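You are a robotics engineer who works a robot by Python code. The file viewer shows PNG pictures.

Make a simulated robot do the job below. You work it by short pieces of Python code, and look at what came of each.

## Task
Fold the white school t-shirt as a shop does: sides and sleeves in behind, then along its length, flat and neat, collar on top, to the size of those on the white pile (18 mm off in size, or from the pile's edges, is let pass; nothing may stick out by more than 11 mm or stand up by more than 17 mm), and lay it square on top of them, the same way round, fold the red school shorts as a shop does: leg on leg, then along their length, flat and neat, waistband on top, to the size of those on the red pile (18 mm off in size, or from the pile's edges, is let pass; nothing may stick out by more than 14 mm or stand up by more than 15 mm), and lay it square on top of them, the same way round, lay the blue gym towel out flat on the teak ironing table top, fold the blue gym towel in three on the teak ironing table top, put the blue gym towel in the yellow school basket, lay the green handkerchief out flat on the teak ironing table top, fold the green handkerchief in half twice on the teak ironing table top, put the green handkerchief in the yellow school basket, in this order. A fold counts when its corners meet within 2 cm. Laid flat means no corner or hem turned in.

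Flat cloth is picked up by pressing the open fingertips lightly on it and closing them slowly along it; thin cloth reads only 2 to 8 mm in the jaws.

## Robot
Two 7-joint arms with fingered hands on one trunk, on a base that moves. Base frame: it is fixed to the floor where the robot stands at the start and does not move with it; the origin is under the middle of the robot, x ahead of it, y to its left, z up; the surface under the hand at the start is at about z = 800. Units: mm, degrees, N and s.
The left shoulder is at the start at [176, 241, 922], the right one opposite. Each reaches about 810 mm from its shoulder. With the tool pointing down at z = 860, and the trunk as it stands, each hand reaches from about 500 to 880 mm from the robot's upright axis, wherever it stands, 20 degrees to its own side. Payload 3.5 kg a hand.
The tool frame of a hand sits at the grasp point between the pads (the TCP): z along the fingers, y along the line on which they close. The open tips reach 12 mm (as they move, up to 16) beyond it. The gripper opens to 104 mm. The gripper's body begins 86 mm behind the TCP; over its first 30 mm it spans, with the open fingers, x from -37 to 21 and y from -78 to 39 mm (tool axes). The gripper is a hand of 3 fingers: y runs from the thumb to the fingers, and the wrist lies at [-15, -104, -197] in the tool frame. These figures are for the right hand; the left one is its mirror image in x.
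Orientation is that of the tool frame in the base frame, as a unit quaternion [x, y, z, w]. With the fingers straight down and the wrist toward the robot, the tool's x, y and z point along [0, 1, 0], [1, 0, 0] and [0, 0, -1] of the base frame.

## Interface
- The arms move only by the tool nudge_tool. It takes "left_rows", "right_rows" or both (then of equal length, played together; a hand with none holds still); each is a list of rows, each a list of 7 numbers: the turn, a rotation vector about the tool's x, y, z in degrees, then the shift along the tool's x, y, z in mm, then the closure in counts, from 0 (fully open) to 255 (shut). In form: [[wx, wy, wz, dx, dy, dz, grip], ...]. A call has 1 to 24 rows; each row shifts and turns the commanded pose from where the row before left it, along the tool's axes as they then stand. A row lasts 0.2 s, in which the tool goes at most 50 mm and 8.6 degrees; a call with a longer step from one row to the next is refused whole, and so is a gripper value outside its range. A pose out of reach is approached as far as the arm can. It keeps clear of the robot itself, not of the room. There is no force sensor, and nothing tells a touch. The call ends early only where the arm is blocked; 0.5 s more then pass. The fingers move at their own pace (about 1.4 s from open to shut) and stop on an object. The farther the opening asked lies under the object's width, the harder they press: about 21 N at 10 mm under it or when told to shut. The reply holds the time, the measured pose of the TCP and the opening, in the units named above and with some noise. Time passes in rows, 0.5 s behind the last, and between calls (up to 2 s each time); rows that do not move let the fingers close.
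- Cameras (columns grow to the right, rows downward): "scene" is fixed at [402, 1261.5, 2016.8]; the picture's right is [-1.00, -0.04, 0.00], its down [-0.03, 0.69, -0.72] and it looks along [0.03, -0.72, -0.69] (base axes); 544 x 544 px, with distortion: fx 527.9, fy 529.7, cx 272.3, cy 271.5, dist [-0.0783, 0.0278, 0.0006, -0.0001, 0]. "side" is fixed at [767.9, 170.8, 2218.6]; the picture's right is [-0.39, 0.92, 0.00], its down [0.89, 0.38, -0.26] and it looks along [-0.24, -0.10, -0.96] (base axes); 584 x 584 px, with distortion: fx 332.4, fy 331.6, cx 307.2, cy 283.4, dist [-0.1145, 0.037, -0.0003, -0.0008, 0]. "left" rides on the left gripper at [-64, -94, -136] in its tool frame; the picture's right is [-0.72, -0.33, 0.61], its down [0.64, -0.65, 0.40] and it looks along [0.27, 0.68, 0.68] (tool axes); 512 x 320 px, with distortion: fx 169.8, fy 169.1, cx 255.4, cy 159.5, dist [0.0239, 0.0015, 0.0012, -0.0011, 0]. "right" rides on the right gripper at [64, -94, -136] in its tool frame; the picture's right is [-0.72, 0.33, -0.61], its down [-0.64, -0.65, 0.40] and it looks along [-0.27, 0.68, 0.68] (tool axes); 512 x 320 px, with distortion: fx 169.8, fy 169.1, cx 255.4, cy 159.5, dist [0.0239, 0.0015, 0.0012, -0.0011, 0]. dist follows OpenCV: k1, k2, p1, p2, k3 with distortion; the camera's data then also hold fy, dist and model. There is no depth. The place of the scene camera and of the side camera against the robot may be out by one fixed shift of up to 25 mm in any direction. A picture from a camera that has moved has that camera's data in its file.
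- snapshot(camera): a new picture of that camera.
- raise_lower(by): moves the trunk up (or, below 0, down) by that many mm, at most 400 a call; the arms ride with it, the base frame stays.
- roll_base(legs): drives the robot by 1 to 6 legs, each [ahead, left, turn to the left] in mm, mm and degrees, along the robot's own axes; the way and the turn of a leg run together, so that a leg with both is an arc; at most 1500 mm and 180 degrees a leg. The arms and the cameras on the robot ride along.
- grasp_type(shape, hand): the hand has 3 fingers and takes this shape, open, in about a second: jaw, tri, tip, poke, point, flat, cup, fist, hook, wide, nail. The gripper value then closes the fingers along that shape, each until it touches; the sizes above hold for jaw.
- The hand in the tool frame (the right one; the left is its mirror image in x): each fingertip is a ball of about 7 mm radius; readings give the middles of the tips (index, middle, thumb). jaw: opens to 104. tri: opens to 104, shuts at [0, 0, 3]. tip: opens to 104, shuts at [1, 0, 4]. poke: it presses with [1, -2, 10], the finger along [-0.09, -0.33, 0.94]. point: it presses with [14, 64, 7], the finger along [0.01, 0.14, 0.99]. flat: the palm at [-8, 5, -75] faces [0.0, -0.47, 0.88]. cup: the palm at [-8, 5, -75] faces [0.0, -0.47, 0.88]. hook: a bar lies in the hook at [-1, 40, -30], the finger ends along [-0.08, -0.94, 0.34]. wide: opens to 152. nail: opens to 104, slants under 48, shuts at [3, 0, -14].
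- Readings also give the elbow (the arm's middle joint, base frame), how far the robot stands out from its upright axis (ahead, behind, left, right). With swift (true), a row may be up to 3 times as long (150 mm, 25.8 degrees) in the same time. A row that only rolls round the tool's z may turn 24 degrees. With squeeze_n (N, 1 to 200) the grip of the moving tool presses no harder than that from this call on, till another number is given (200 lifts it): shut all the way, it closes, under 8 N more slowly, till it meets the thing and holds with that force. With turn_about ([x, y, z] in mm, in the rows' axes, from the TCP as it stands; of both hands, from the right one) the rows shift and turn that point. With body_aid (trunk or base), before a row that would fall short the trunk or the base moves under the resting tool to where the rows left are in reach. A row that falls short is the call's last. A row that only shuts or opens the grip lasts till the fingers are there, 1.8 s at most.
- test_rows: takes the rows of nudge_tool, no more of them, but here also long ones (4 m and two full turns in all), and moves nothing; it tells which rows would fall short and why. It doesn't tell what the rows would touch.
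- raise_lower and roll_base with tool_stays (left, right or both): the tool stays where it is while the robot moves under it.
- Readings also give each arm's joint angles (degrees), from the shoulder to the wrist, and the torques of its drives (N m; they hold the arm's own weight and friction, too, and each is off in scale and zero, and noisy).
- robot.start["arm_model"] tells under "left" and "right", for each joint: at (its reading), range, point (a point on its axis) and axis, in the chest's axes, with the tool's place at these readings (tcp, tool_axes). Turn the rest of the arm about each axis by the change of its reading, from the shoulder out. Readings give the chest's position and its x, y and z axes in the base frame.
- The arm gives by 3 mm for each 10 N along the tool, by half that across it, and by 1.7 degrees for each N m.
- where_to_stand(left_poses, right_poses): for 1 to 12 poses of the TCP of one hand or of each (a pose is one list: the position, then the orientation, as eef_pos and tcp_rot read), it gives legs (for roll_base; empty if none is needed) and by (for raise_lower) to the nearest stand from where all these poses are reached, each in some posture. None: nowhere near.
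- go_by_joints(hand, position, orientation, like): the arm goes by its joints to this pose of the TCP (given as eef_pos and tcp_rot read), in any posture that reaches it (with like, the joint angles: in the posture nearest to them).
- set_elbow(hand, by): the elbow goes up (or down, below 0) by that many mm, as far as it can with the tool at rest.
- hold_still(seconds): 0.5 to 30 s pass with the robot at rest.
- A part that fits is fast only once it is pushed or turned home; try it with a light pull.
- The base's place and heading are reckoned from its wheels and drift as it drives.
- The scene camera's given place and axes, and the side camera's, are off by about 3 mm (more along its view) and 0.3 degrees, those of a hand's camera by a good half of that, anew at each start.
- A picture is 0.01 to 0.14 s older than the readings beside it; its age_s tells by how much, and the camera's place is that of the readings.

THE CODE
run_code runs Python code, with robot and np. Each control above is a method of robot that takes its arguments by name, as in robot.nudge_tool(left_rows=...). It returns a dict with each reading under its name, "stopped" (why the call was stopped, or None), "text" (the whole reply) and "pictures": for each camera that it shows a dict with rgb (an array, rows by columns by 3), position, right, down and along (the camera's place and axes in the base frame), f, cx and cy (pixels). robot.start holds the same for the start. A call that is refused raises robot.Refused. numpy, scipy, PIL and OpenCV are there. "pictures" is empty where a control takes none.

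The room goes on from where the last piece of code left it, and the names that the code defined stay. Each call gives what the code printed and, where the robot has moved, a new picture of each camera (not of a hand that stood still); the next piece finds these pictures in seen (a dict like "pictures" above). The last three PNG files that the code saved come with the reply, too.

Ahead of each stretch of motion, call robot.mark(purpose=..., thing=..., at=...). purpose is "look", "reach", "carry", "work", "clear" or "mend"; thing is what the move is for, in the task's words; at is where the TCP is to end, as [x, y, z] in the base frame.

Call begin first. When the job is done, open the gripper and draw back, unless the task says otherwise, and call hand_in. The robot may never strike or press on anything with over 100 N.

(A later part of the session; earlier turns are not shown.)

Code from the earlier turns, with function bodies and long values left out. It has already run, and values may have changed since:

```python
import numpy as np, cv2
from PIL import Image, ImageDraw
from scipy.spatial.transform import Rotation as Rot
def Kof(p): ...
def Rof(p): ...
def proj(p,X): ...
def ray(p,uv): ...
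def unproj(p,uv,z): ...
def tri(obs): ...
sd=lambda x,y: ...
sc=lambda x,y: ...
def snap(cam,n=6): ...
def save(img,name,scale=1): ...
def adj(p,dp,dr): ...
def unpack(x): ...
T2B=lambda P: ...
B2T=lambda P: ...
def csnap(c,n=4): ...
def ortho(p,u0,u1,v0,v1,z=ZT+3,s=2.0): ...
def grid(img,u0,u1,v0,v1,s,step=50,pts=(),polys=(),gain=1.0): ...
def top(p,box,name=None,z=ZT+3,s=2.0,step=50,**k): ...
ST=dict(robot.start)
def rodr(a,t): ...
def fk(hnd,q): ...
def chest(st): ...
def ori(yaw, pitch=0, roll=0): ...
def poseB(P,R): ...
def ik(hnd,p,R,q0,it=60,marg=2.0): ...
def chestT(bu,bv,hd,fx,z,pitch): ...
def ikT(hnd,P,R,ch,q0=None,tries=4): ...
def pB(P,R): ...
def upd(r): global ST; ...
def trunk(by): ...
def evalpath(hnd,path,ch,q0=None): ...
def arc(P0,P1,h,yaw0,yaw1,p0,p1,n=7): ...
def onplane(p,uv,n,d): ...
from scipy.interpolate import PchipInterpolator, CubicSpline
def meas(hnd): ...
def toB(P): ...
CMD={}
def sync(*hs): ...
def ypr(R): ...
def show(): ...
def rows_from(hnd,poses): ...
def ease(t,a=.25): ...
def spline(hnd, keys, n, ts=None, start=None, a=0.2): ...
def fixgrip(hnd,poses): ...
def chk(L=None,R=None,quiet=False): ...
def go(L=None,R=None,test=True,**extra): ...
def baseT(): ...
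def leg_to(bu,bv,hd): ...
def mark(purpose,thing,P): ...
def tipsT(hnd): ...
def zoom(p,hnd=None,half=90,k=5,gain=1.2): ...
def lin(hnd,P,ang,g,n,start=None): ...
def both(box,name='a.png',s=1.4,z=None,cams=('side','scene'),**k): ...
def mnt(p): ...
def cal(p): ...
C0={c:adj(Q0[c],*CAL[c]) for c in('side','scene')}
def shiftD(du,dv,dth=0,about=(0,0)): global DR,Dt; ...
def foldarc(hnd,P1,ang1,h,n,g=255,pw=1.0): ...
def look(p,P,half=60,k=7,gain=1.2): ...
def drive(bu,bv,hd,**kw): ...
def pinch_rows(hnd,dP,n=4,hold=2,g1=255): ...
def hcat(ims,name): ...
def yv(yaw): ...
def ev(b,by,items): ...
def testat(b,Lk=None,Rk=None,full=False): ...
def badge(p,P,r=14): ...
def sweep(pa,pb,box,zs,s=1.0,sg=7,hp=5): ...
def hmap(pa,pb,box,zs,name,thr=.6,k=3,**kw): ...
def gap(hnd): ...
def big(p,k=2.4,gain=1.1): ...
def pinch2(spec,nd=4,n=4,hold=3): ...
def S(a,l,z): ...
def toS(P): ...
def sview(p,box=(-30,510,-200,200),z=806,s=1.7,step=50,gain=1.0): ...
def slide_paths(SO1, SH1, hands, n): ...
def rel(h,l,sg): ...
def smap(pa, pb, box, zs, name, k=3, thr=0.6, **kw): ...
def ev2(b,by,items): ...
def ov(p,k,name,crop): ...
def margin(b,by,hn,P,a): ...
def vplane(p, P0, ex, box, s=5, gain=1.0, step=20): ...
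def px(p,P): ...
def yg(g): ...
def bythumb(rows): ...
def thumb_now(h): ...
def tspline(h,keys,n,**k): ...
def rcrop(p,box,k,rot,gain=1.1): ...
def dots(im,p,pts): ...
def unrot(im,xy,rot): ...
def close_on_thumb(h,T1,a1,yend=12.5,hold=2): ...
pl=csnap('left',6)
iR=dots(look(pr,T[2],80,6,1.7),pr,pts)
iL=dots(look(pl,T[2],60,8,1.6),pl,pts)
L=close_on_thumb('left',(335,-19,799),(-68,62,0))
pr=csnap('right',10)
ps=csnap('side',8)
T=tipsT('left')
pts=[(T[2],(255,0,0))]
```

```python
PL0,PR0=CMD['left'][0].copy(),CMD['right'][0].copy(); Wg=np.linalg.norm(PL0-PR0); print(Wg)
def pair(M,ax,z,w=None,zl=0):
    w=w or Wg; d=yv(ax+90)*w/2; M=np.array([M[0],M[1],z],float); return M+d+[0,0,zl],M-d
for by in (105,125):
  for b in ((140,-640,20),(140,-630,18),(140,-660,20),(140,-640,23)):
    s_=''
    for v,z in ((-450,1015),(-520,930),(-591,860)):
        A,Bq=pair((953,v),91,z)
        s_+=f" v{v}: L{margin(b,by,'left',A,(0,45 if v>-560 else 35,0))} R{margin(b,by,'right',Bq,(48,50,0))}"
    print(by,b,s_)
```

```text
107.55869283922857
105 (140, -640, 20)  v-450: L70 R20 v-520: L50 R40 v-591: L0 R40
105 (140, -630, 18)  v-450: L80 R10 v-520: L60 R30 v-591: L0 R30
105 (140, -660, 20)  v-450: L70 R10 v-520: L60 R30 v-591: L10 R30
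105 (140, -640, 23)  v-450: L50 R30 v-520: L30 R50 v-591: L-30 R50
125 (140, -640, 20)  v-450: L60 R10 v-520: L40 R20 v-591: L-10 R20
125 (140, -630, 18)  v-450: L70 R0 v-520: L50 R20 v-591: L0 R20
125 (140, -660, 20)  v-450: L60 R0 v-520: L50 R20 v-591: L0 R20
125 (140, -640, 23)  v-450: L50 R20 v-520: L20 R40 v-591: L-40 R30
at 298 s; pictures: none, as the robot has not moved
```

```python
def ppose(x):
    Mu,Mv,z,ax,tL,yL,pL,tR,yR,pR,zl,w=x
    A,Bq=pair((Mu,Mv),ax,z,w,zl); rt=lambda t:Rot.from_rotvec(np.radians(t)*yv(ax+90)).as_matrix()
    return (A,rt(tL)@ori(ax+yL,pL,0),255),(Bq,rt(tR)@ori(ax+yR,pR,0),255)
def ppath(X,n,a=.2):
    X=np.array(X,float); d=np.maximum(np.linalg.norm(np.diff(X[:,:3],axis=0),axis=1),5*np.abs(np.diff(X[:,3:10],axis=0)).max(1)); ts=np.r_[0,np.cumsum(d)]/d.sum()
    Y=PchipInterpolator(ts,X)(ease(np.arange(1,n+1)/n,a)); o=[ppose(y) for y in Y]; return [p[0] for p in o],[p[1] for p in o]
M0=(PL0+PR0)/2; ax0=np.degrees(np.arctan2(*(PL0-PR0)[[1,0]]))-90
X0=[M0[0],M0[1],M0[2],ax0,0,-68-ax0,62,0,-28-ax0,62,0,Wg]
XH=lambda u,v,ax:[u,v,1018,ax,35,-82,55,30,-39,58,0,Wg]
XF=[953,-591,860,91,18,-88,38,12,-40,52,6,Wg]
for by in (110,):
  for b in ((140,-640,20),(140,-660,20),(140,-650,18)):
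    s_=''
    for x in (XH(953,-450,91),[953,-520,935,91,28,-85,47,22,-40,55,3,Wg],XF):
        l_,r_=ppose(x); ch=chestT(*b,*trunk(by))
        for hn,p_ in (('left',l_),('right',r_)):
            s_+=f" {hn[0]}{margin(b,by,hn,p_[0],tuple(ypr(p_[1])))}"
        s_+=' |'
    print(by,b,s_)
print(np.abs(ori(*ypr(r_[1]))-r_[1]).max())
```

```text
110 (140, -640, 20)  l70 r-10 | l60 r30 | l10 r30 |
110 (140, -660, 20)  l80 r-20 | l60 r20 | l20 r30 |
110 (140, -650, 18)  l80 r-20 | l70 r10 | l30 r20 |
3.3306690738754696e-16
at 298 s; pictures: none, as the robot has not moved
```

```python
b=(140,-645,20); by=110
for tR,yR,pR in ((30,-39,58),(30,-48,58),(20,-46,55),(30,-46,48),(40,-46,50),(15,-40,50),(30,-40,45)):
    l_,r_=ppose([953,-455,1018,91,35,-82,55,tR,yR,pR,0,Wg]); W=r_[0]+r_[1]@[-15,-104,-197]
    print(tR,yR,pR,margin(b,by,'right',r_[0],tuple(ypr(r_[1]))),np.round(W))
```

```text
30 -39 58 -10 [ 881. -606. 1123.]
30 -48 58 10 [ 854. -587. 1112.]
20 -46 55 10 [ 861. -602. 1100.]
30 -46 48 -10 [ 864. -569. 1146.]
40 -46 50 -20 [ 862. -551. 1158.]
15 -40 50 0 [ 881. -615. 1109.]
30 -40 45 -30 [ 884. -573. 1161.]
at 298 s; pictures: none, as the robot has not moved
```

```python
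XH=lambda u,v,ax:[u,v,1016,ax,32,-82,55,20,-46,57,0,Wg]
mark('carry','white school t-shirt',(953,-455,1016))
upd(robot.raise_lower(by=-92,tool_stays='both')); show(); print(ST['chest position'],ST['stands out'])
bu,bv,hd=baseT(); Rz=Rot.from_euler('z',hd-20,degrees=True).as_matrix(); Mh=np.array([bu,bv,0])+Rz@np.array([953-140,-455+645,0]); axh=91+hd-20; print(Mh,axh)
X1=list(X0); X1[:3]=[347,-76,872]; X1[4]=14; X1[7]=10
X2=list(X0); X2[:3]=[402,-78,962]; X2[3]=5; X2[4]=28; X2[5]=-72; X2[6]=59; X2[7]=20; X2[8]=-32; X2[9]=60
X3=[480,-105,1014,22,32,-76,57,20,-38,58,0,Wg]
L,R=ppath([X0,X1,X2,X3,XH(Mh[0],Mh[1],axh)],24)
chk(L,R)
```

```text
left P [334.4 -21.8 814.6] ypr [-67.8  62.2   0.2] w 0.1 meas-cmd [-1.8  0.2  3.2] tips [[-5.9, 6.5, 4.9], [11.3, 7.0, 4.5], [0.3, -12.6, 4.5]] tipz [811.  811.7 794.4]
     q [59.0, 49.5, -69.0, 103.2, 38.0, 20.3, 18.4] tau [7.16, 4.06, 4.67, 1.72, -0.04, 0.34, 0.13]
right P [ 338.8 -128.8  813.2] ypr [-27.8  62.2   0.3] w 0.1 meas-cmd [-0.   0.7  1.8] tips [[7.6, 5.2, 5.0], [-10.3, 6.5, 4.8], [0.2, -13.5, 3.9]] tipz [808.5 809.7 792.4]
     q [56.5, 9.9, -78.9, 99.7, -60.0, -97.7, 82.0] tau [10.92, -3.04, 1.72, 3.62, -0.07, 0.12, 0.12]
[-132.7, -40.2, 1038.3] [619.0, 240.0, 525.0, 319.0]
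[ 554.1346985 -224.8023641    0.       ] 60.5
left 24 max turn 4.2 max step 25.4
right 24 max turn 4.0 max step 31.2
every row is in reach
left fingertips at the last pose, as now bent (base frame): [[549.0, -34.0, 1021.0], [550.0, -19.0, 1012.0], [536.0, -35.0, 1006.0]]
right fingertips at the last pose, as now bent (base frame): [[649.0, -40.0, 1013.0], [660.0, -54.0, 1018.0], [643.0, -56.0, 1004.0]]
at 300 s; pictures: scene, side
```

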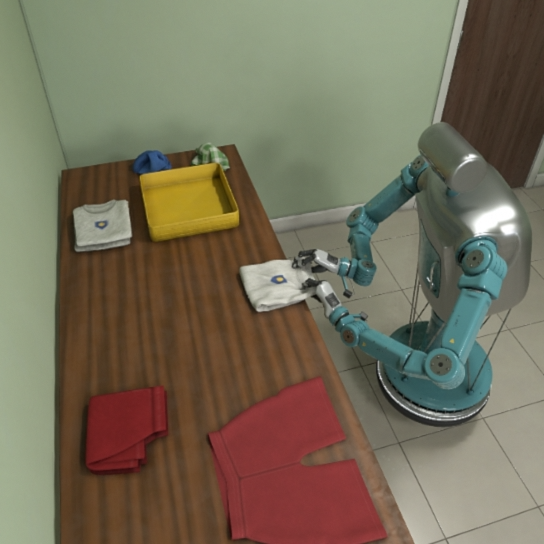

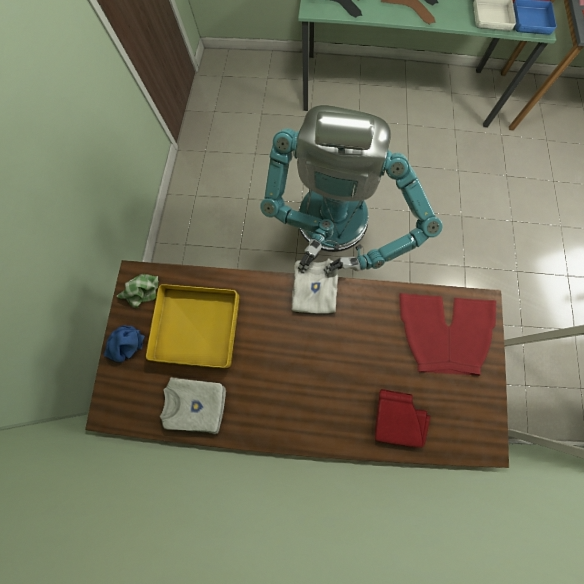

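```python
go(L,R); show(); print(gap('left'),gap('right'))
pl=csnap('left'); pr=csnap('right'); pc=csnap('scene',8)
hcat([big(pl,1.9),big(pr,1.9)],'b.png')
hcat([vplane(pc,Mh+yv(axh)*18,axh-90,(-160,160,780,1090),s=3),look(csnap('side',6),np.r_[Mh[:2],920],50,9,1)],'a.png')
```

```text
left P [ 506.9 -198.  1015.2] ypr [-20.4  50.4 -31.6] w 0.1 meas-cmd [-0.4  0.4 -0.8] tips [[-5.9, 6.5, 4.9], [11.8, 6.9, 4.4], [2.0, -12.4, 2.6]] tipz [1012.9 1004.2  997.6]
     q [91.9, 0.0, -61.7, 70.6, -7.5, -54.6, 94.9] tau [14.52, -1.81, 5.18, 2.99, -0.67, 0.53, 0.11]
right P [ 602.2 -250.4 1016.9] ypr [ 15.9  43.  -14.3] w 0.1 meas-cmd [1.3 0.8 0.9] tips [[7.6, 5.2, 5.0], [-11.9, 5.3, 4.7], [2.3, -14.5, 3.8]] tipz [1007.9 1013.   997.1]
     q [99.8, 9.6, -43.1, 39.2, 58.5, -30.4, -24.8] tau [25.46, -0.77, 1.86, 4.67, -0.11, 1.55, 0.18]
19.3 19.8
at 305 s; pictures: scene, right, left, side, b.png, a.png
```

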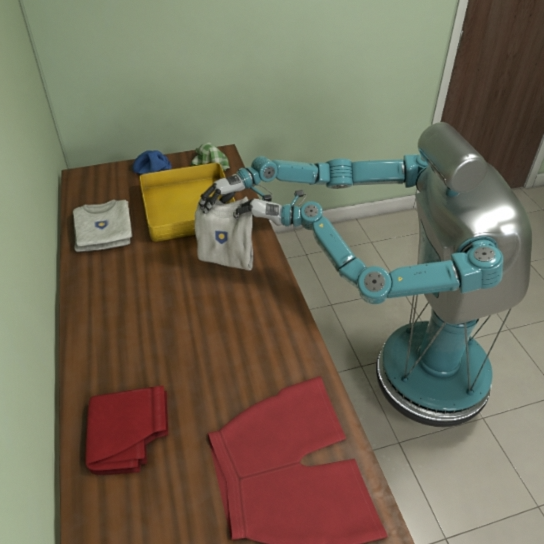

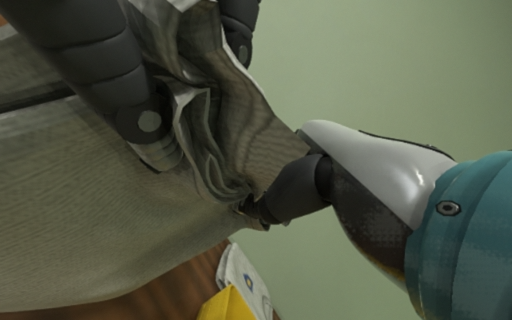

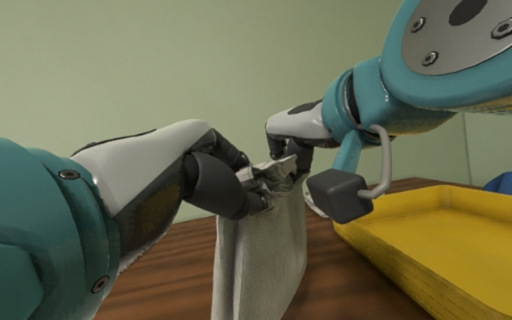

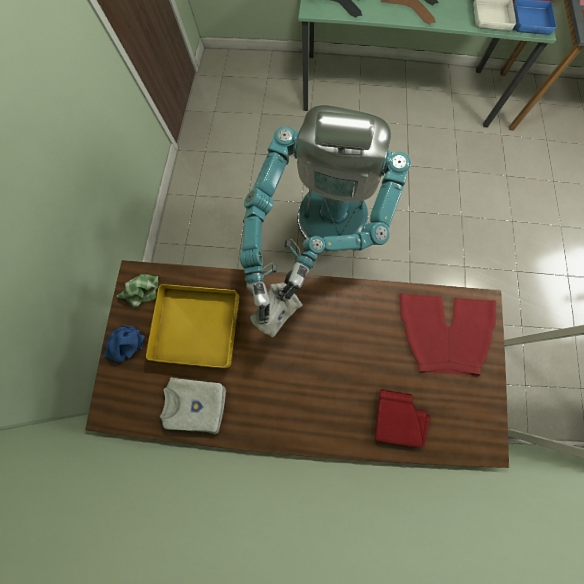

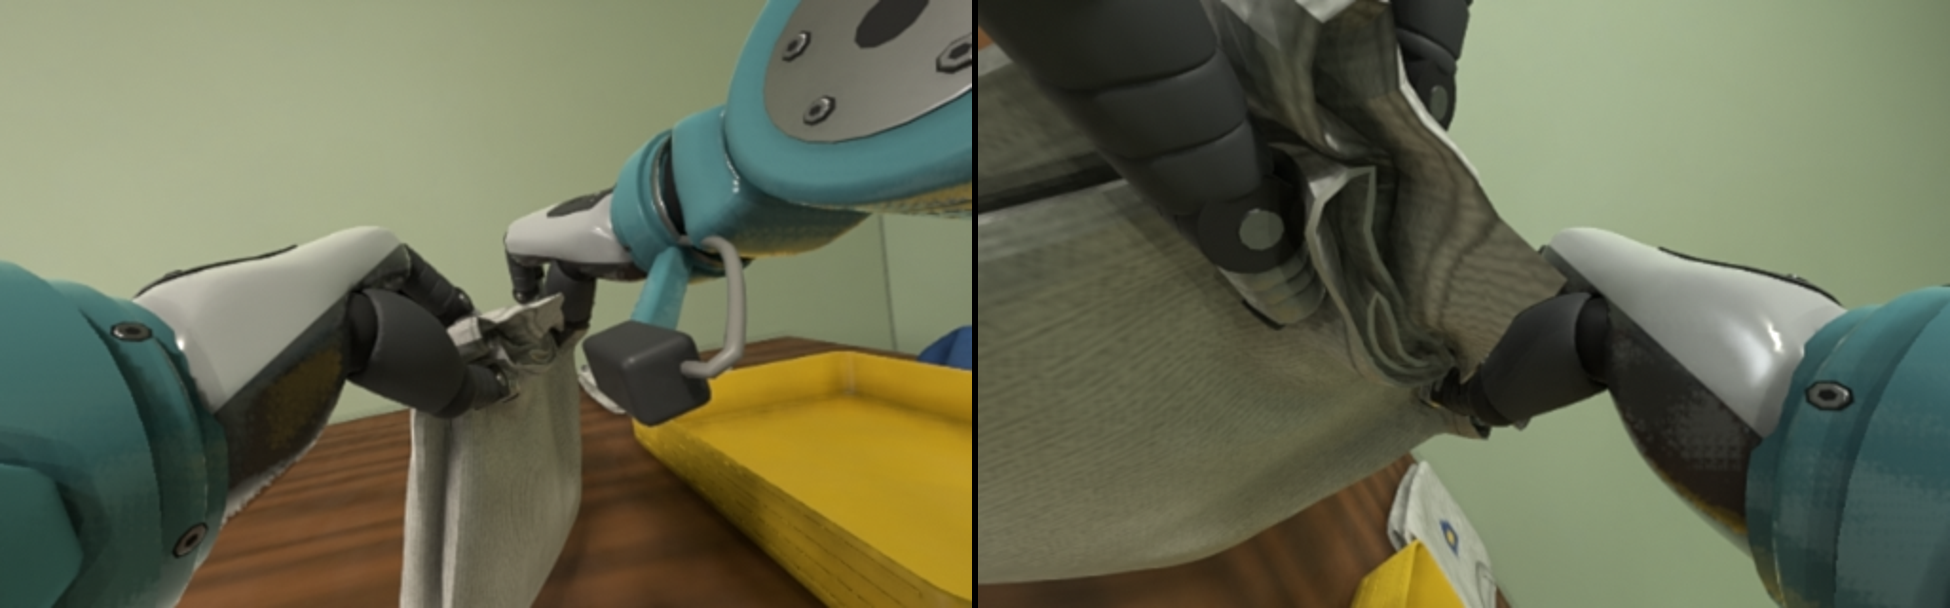

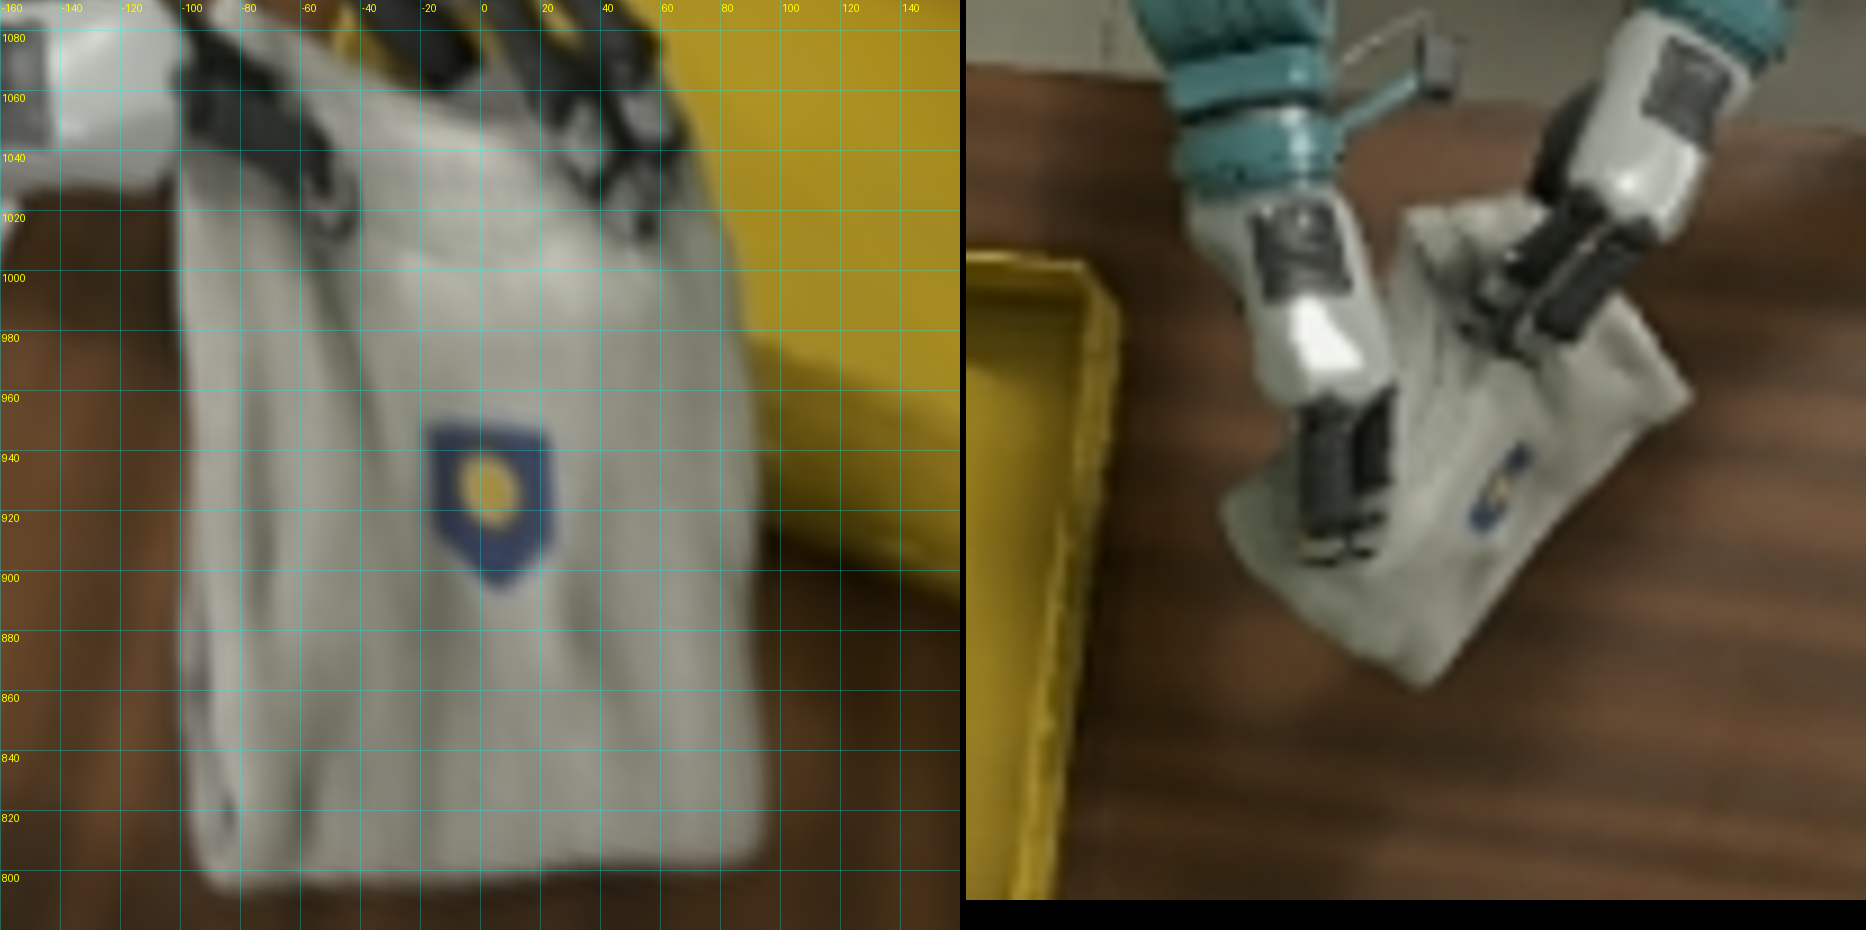

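```python
ps=csnap('side',6); iS=look(ps,np.r_[Mh[:2],920],50,9,1)
P0v=Mh+yv(axh)*18
for nm,xy,(x,z) in (('near',(720,398),(-86,797)),('far',(456,682),(88,806))):
    X,res=tri([(ps,unrot(iS,xy,0)),(pc,px(pc,P0v+yv(axh-90)*x+[0,0,z]))]); X=B2T(X); d=X-Mh
    print(nm,np.round(X),'a',round(d@yv(axh)),'l',round(d@yv(axh+90)),np.round(res,1))
# simulate two-leg drive
def simlegs(way):
    cur=np.array(baseT()); legs=[]; 
    rel=[Rot.from_euler('z',-cur[2],degrees=True).as_matrix()@(Mh+yv(axh)*a+yv(axh+90)*l-[cur[0],cur[1],0]) for a,l in ((10,100),(10,-100),(45,100))]
    for w in way:
        th=np.radians(w[2]-cur[2]); Rm=lambda t:np.array([[np.cos(t),-np.sin(t)],[np.sin(t),np.cos(t)]])
        d=Rm(-np.radians(cur[2]))@(np.array(w[:2])-cur[:2]); Vm=lambda t:np.array([[np.sin(t),-(1-np.cos(t))],[1-np.cos(t),np.sin(t)]])/t if abs(t)>1e-6 else np.eye(2)
        d=np.linalg.solve(Vm(th),d); legs.append([float(d[0]),float(d[1]),float(np.degrees(th))])
        for s in np.linspace(.2,1,5):
            p=cur[:2]+Rm(np.radians(cur[2]))@(Vm(th*s)@d*s); h=np.radians(cur[2])+th*s
            print(np.round(p),round(np.degrees(h)),[np.round(p+Rm(h)@r[:2]).astype(int).tolist() for r in rel[:2]])
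        cur=np.array(w,float)
    return legs
legs=simlegs([(120,-490,20)]); print(legs)
```

```text
near [ 500. -116.  847.] a 68 l 100 [0.7 0.7]
far [ 642. -227.  829.] a 42 l -77 [0.4 0.4]
[-193.  -93.] -4 [[538, -207], [722, -286]]
[-131. -204.] 2 [[608, -240], [799, -299]]
[ -58. -308.] 8 [[681, -265], [877, -304]]
[  26. -404.] 14 [[756, -282], [955, -300]]
[ 120. -490.] 20 [[833, -292], [1033, -288]]
[[322.78059106359296, -548.8514707272493, 30.5]]
at 305 s; pictures: none, as the robot has not moved
```

```python
drive(115,-500,20); show(); print(gap('left'),gap('right'))
ps=csnap('side',8); pc=csnap('scene',8); pl=csnap('left',4); pr=csnap('right',4)
hcat([big(pl,1.9),big(pr,1.9)],'b.png')
hcat([look(pc,np.array([650,-450,900.]),130,3.6,1.1),look(ps,np.array([600,-450,900.]),120,3.9,1.1)],'a.png')
```

```text
base [ 116.4 -495.6   19.6] t 309.2
left P [ 879.3 -312.3 1015.7] ypr [  9.7  50.1 -31.9] w 0.1 meas-cmd [0. 0. 0.] tips [[-7.0, 5.2, 5.1], [11.8, 6.9, 4.4], [2.0, -12.4, 2.6]] tipz [1013.  1004.6  998.2]
     q [91.8, -0.1, -61.5, 70.7, -7.2, -54.7, 95.0] tau [14.34, -1.08, 5.6, 3.3, -0.56, 0.49, 0.01]
right P [ 987.1 -311.1 1015.1] ypr [ 46.   42.9 -14.3] w 0.1 meas-cmd [0. 0. 0.] tips [[7.6, 5.2, 5.0], [-11.9, 5.3, 4.7], [2.3, -14.5, 3.8]] tipz [1006.1 1011.2  995.3]
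     q [99.8, 9.6, -43.2, 39.2, 58.3, -30.4, -24.7] tau [24.46, -0.16, 1.86, 4.88, -0.01, 1.47, 0.11]
19.3 19.8
Traceback (most recent call last):
  File "code151", line 4, in <module>
    hcat([look(pc,np.array([650,-450,900.]),130,3.6,1.1),look(ps,np.array([600,-450,900.]),120,3.9,1.1)],'a.png')
          ~~~~^^^^^^^^^^^^^^^^^^^^^^^^^^^^^^^^^^^^^^^^^^
  File "code26", line 4, in look
    im=Image.fromarray(np.clip(p['rgb'][y0:y0+2*half,x0:x0+2*half]*gain,0,255).astype(np.uint8)); im=im.resize((im.width*k,im.height*k),Image.BICUBIC)
                                                                                                     ~~~~~~~~~^^^^^^^^^^^^^^^^^^^^^^^^^^^^^^^^^^^^^^^^
TypeError: 'float' object cannot be interpreted as an integer
at 310 s; pictures: scene, right, left, side, b.png
```

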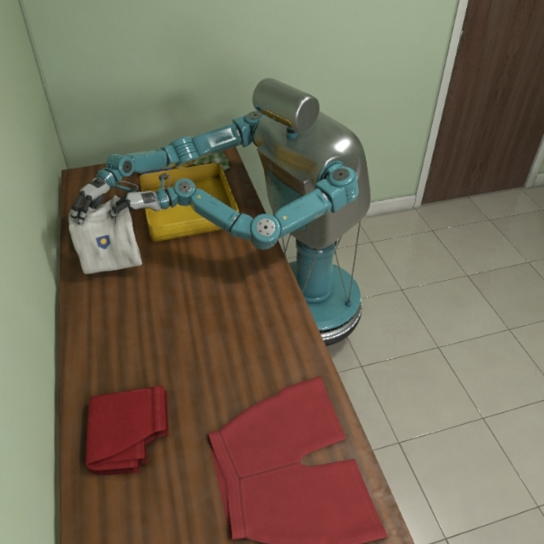

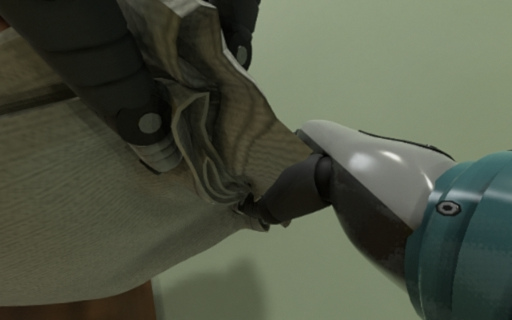

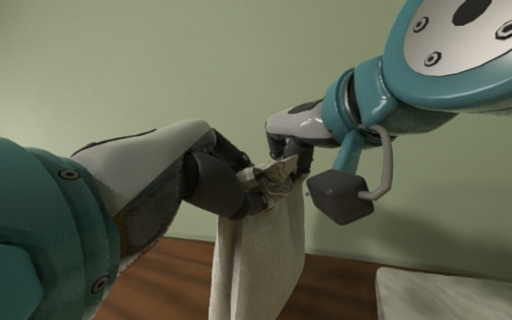

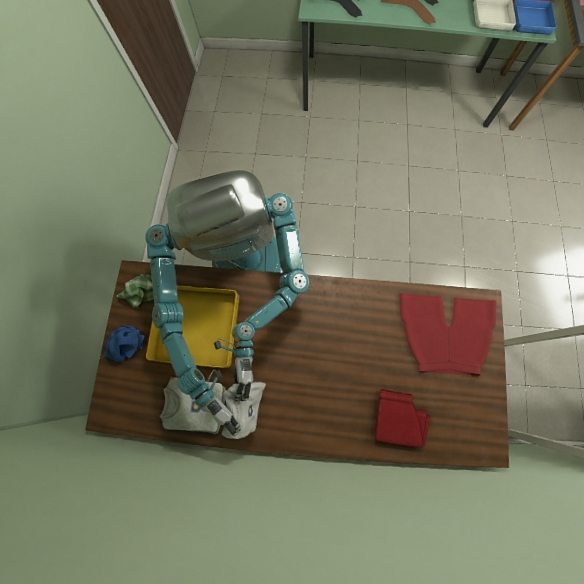

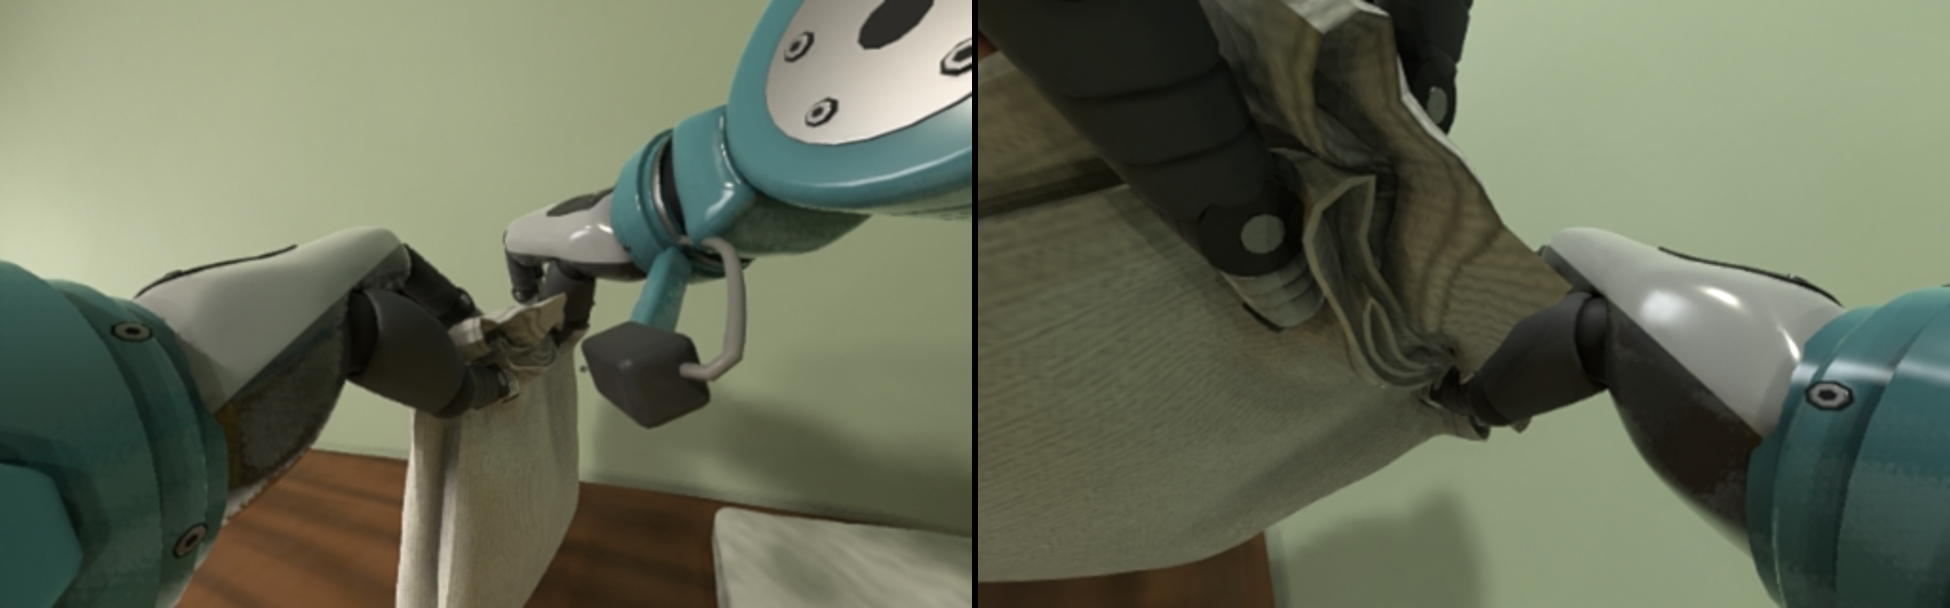

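```python
TL,TR=tipsT('left'),tipsT('right')
pts=[(TL[0],(255,0,0)),(TL[1],(255,0,0)),(TR[0],(255,0,0)),(TR[1],(255,0,0)),(B2T(pl['position']),(255,0,255)),(B2T(pr['position']),(255,0,255))]
iS=dots(look(ps,np.array([900,-330,960.]),45,10,1.1),ps,pts); iC=dots(look(pc,np.array([900,-300,940.]),60,8,1.1),pc,pts)
hcat([iS,iC],'a.png')
hcat([top(pl,(800,1130,-620,-300),z=838,s=2.5,step=20),look(pc,np.array([330,-500,850.]),75,6,1.2)],'b.png')
```

```text
at 310 s; pictures: a.png, b.png
```

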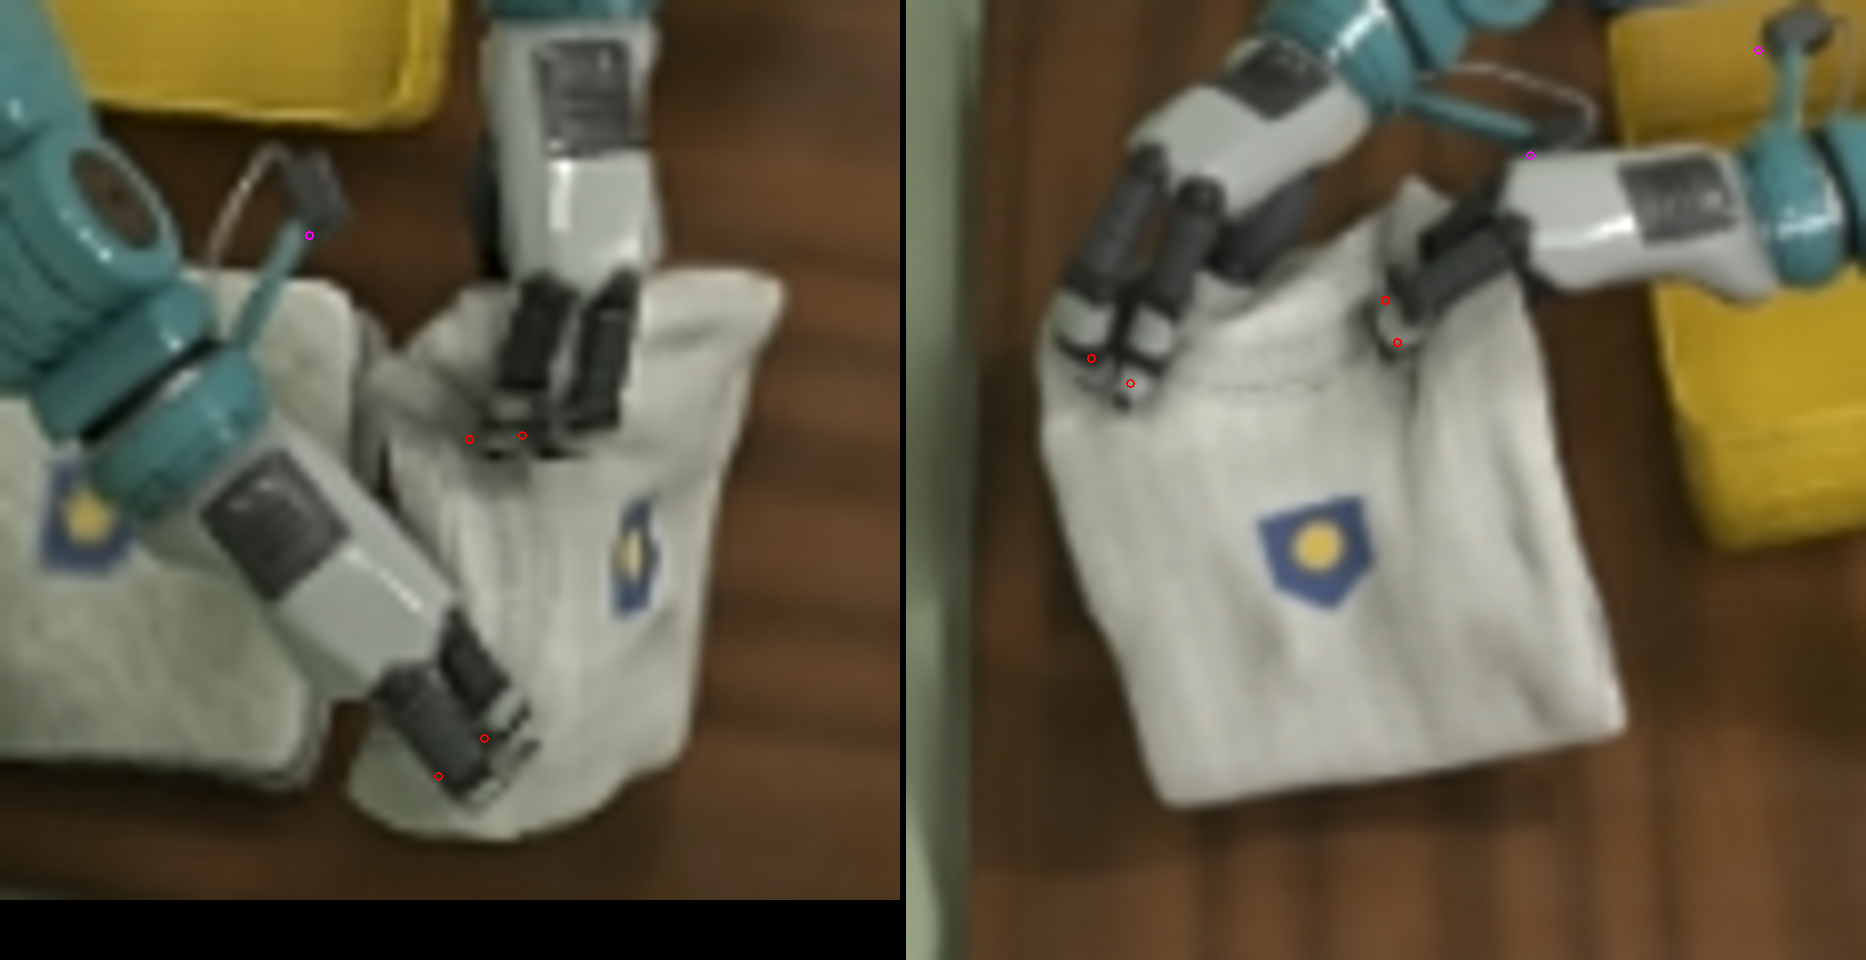

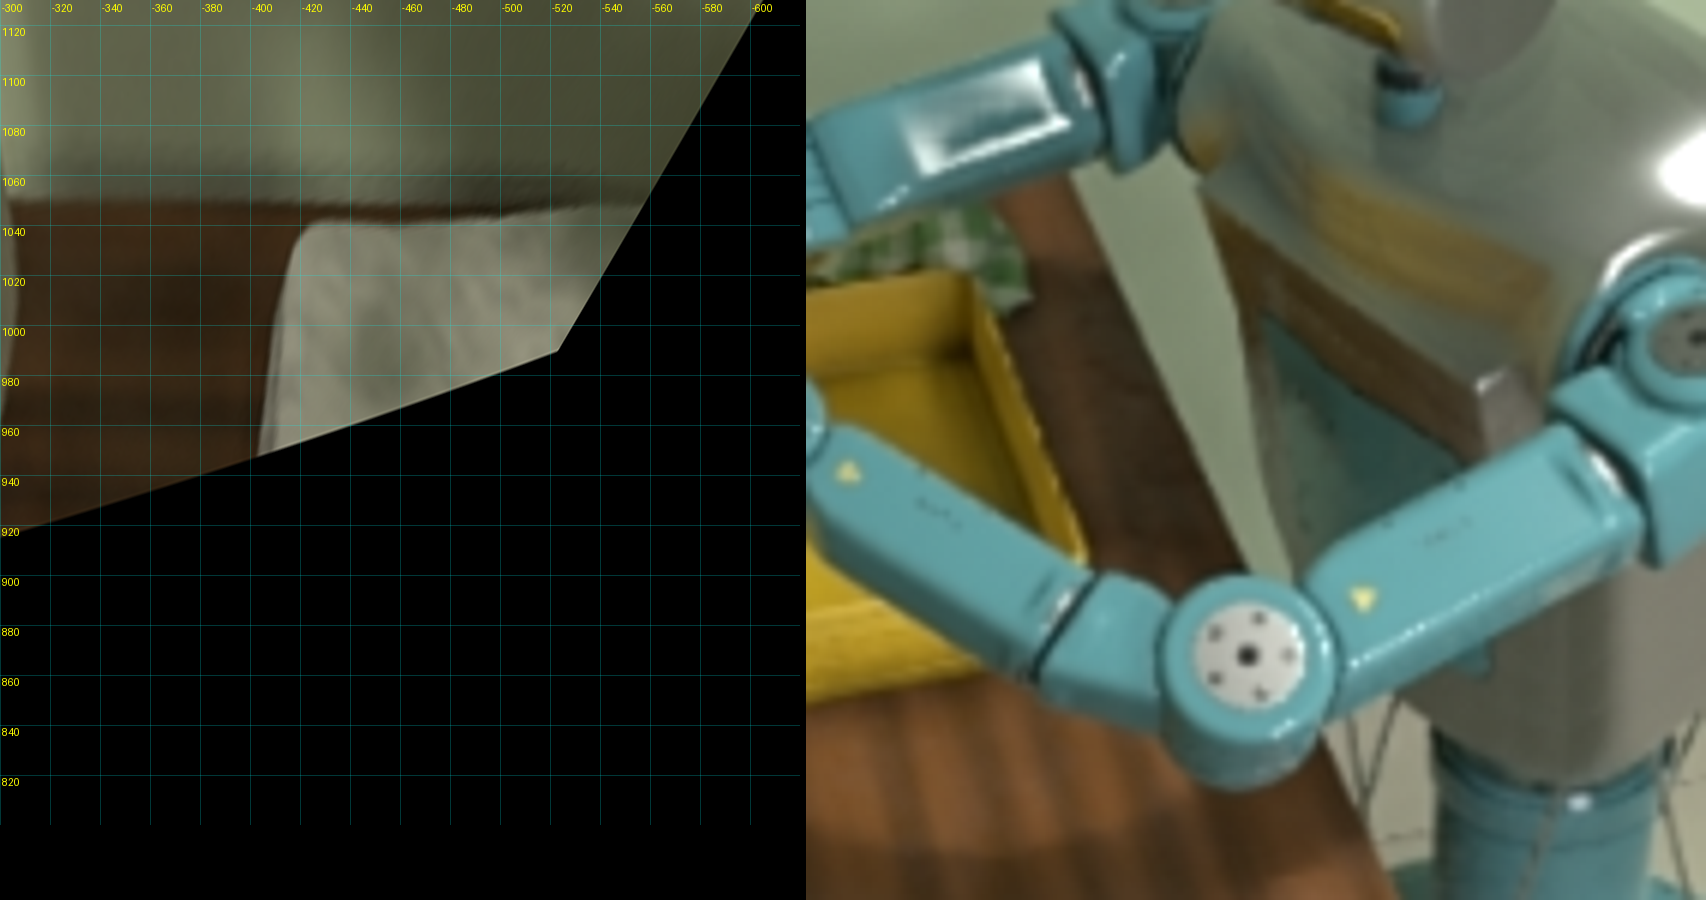

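```python
for nm,a,b in (('near',(776,295),(712,722)),('far',(682,745),(272,795)),('badge',(632,552),(411,547)),('Lfork',(575,295),(607,232)),('Rfork',(440,668),(275,175))):
    X,res=tri([(ps,unrot(iS,a,0)),(pc,unrot(iC,b,0))]); print(nm,np.round(B2T(X)),np.round(res,1))
top(C0['side'],(820,1080,-680,-370),'a.png',z=836,s=3,step=20)
print(CMD['left'][0],CMD['right'][0])
```

```text
near [ 834. -236.  854.] [1.8 1.8]
far [1011. -256.  841.] [0.8 0.8]
badge [ 930. -268.  944.] [1.7 1.7]
Lfork [ 832. -277. 1070.] [0.4 0.4]
Rfork [ 949. -300. 1103.] [2.1 2.1]
[ 879.26632342 -312.27326869 1015.7       ] [ 987.12772504 -311.10363647 1015.1       ]
at 310 s; pictures: a.png
```

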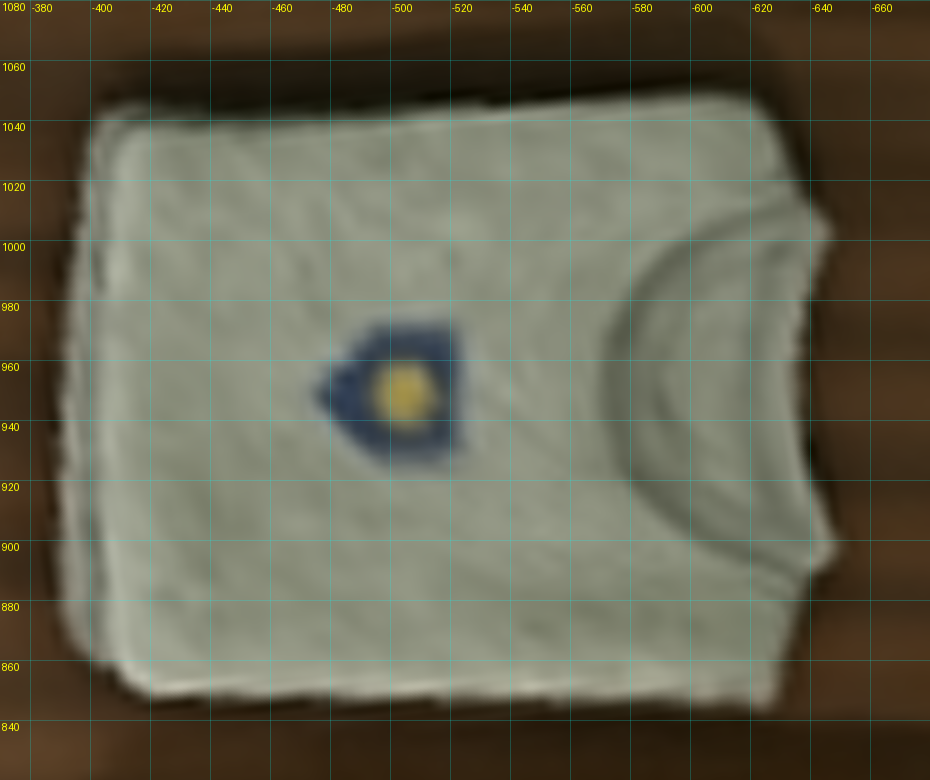

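```python
shiftD(0,8)
bu,bv,hd=baseT(); print(bu,bv,hd)
drive(bu+20,bv-144,19.8); show()
ps=csnap('side',8); pc=csnap('scene',8); pl=csnap('left',4)
TL,TR=tipsT('left'),tipsT('right')
pts=[(TL[0],(255,0,0)),(TL[1],(255,0,0)),(TR[0],(255,0,0)),(TR[1],(255,0,0))]
iS=dots(look(ps,np.array([920,-450,900.]),45,10,1.1),ps,pts); iC=dots(look(pc,np.array([920,-430,900.]),60,8,1.1),pc,pts)
hcat([iS,iC],'a.png')
```

```text
116.35305862997596 -487.55818462742 19.599999999999998
base [ 142.6 -626.1   19.7] t 311.4
left P [ 897.1 -441.2 1016. ] ypr [ 10.   50.1 -31.8] w 0.1 meas-cmd [0. 0. 0.] tips [[-7.0, 5.2, 5.1], [9.2, 5.3, 5.0], [2.0, -12.4, 2.6]] tipz [1013.3 1004.9  998.4]
     q [91.8, -0.1, -61.5, 70.5, -7.3, -54.6, 95.0] tau [14.01, -1.69, 5.31, 3.05, -0.69, 0.51, 0.09]
right P [1003.9 -439.7 1014.8] ypr [ 46.1  43.  -14.5] w 0.1 meas-cmd [0. 0. 0.] tips [[7.6, 5.2, 5.0], [-11.9, 5.3, 4.7], [2.3, -14.5, 3.8]] tipz [1005.8 1010.9  995. ]
     q [99.7, 9.7, -43.2, 39.4, 58.2, -30.4, -24.5] tau [25.11, -0.22, 1.84, 4.82, -0.02, 1.41, 0.15]
at 312 s; pictures: scene, right, left, side, a.png
```

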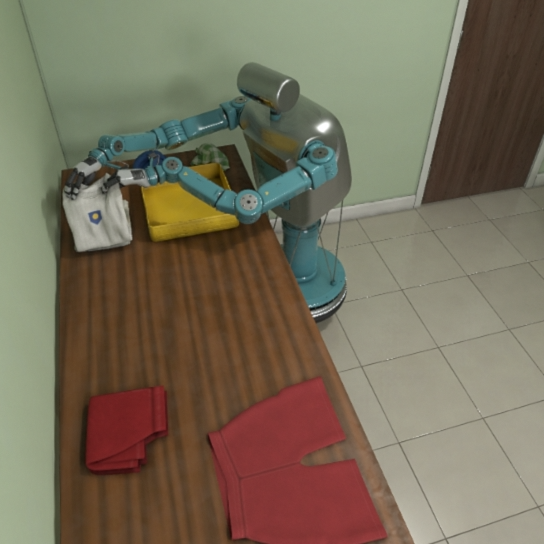

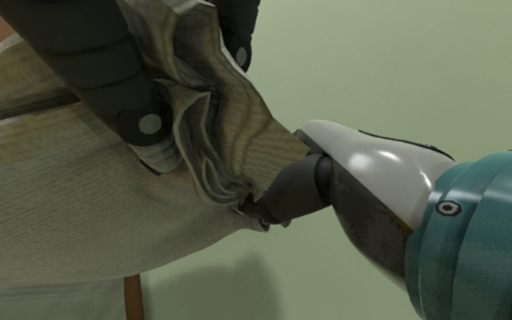

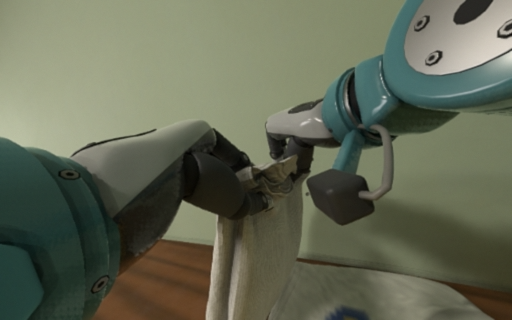

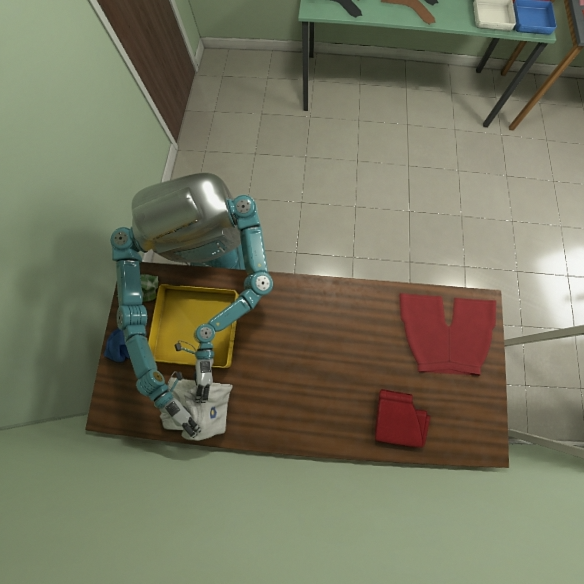

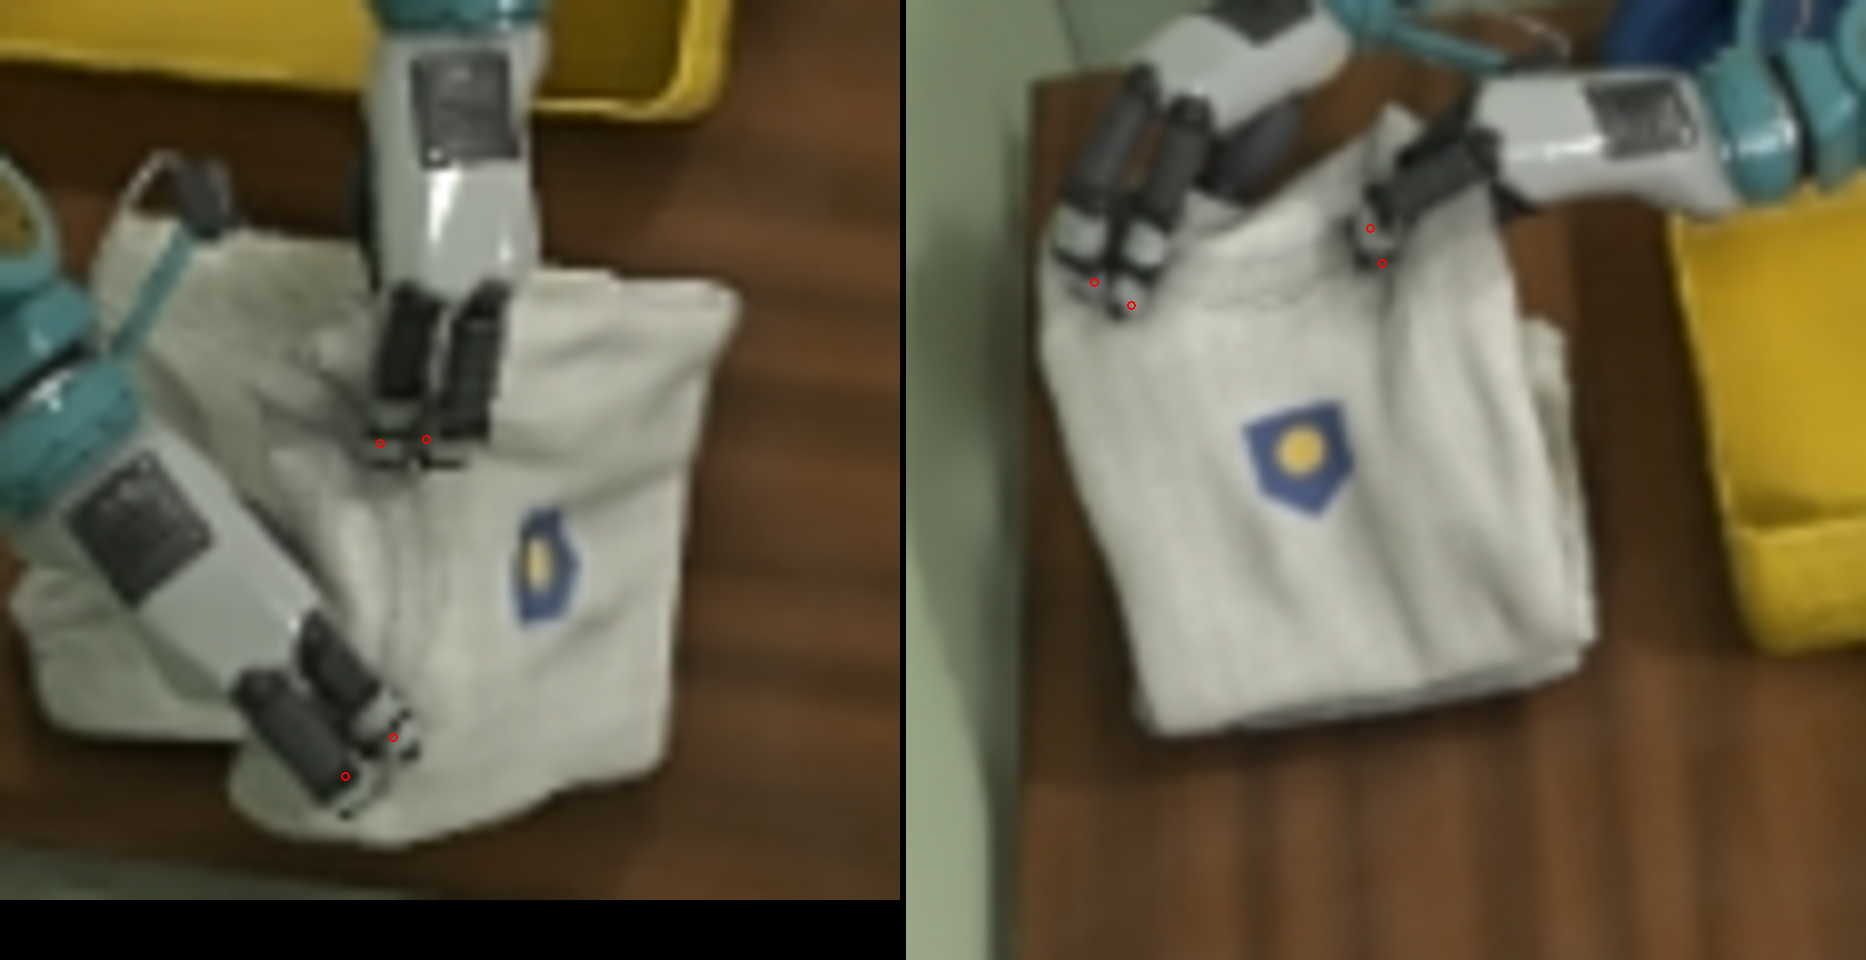

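```python
for nm,a,b in (('near',(733,295),(683,632)),('far',(658,765),(252,728))):
    X,res=tri([(ps,unrot(iS,a,0)),(pc,unrot(iC,b,0))]); print(nm,np.round(B2T(X)),np.round(res,1))
hcat([top(pl,(880,1080,-680,-420),z=835,s=3,step=20),top(ps,(820,1080,-680,-350),z=845,s=2.6,step=20)],'a.png')
PLc,PRc=CMD['left'][0],CMD['right'][0]; Mc=(PLc+PRc)/2; axc=np.degrees(np.arctan2(*(PLc-PRc)[[1,0]]))%360-90; print(Mc,axc)
Xa=XH(Mc[0],Mc[1],axc); Xa[2]=Mc[2]
Xs=[Xa,[953,-475,986,91,30,-83,53,20,-45,56,0,Wg],[953,-518,942,91,27,-85,48,18,-43,55,2,Wg],[953,-558,897,91,22,-88,42,15,-41,53,5,Wg],[953,-591,862,91,18,-90,38,12,-40,52,6,Wg]]
L,R=ppath(Xs,16); chk(L,R)
```

```text
near [ 851. -363.  858.] [0.1 0.1]
far [1035. -375.  839.] [0.3 0.3]
[ 950.50217372 -440.43458342 1015.4       ] 90.81161866414789
left 16 max turn 2.4 max step 16.7
right 16 max turn 0.9 max step 16.8
every row is in reach
left fingertips at the last pose, as now bent (base frame): [[1048.0, -293.0, 870.0], [1044.0, -279.0, 865.0], [1032.0, -293.0, 858.0]]
right fingertips at the last pose, as now bent (base frame): [[1137.0, -244.0, 862.0], [1153.0, -250.0, 864.0], [1138.0, -260.0, 850.0]]
at 312 s; pictures: scene, side, a.png
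```

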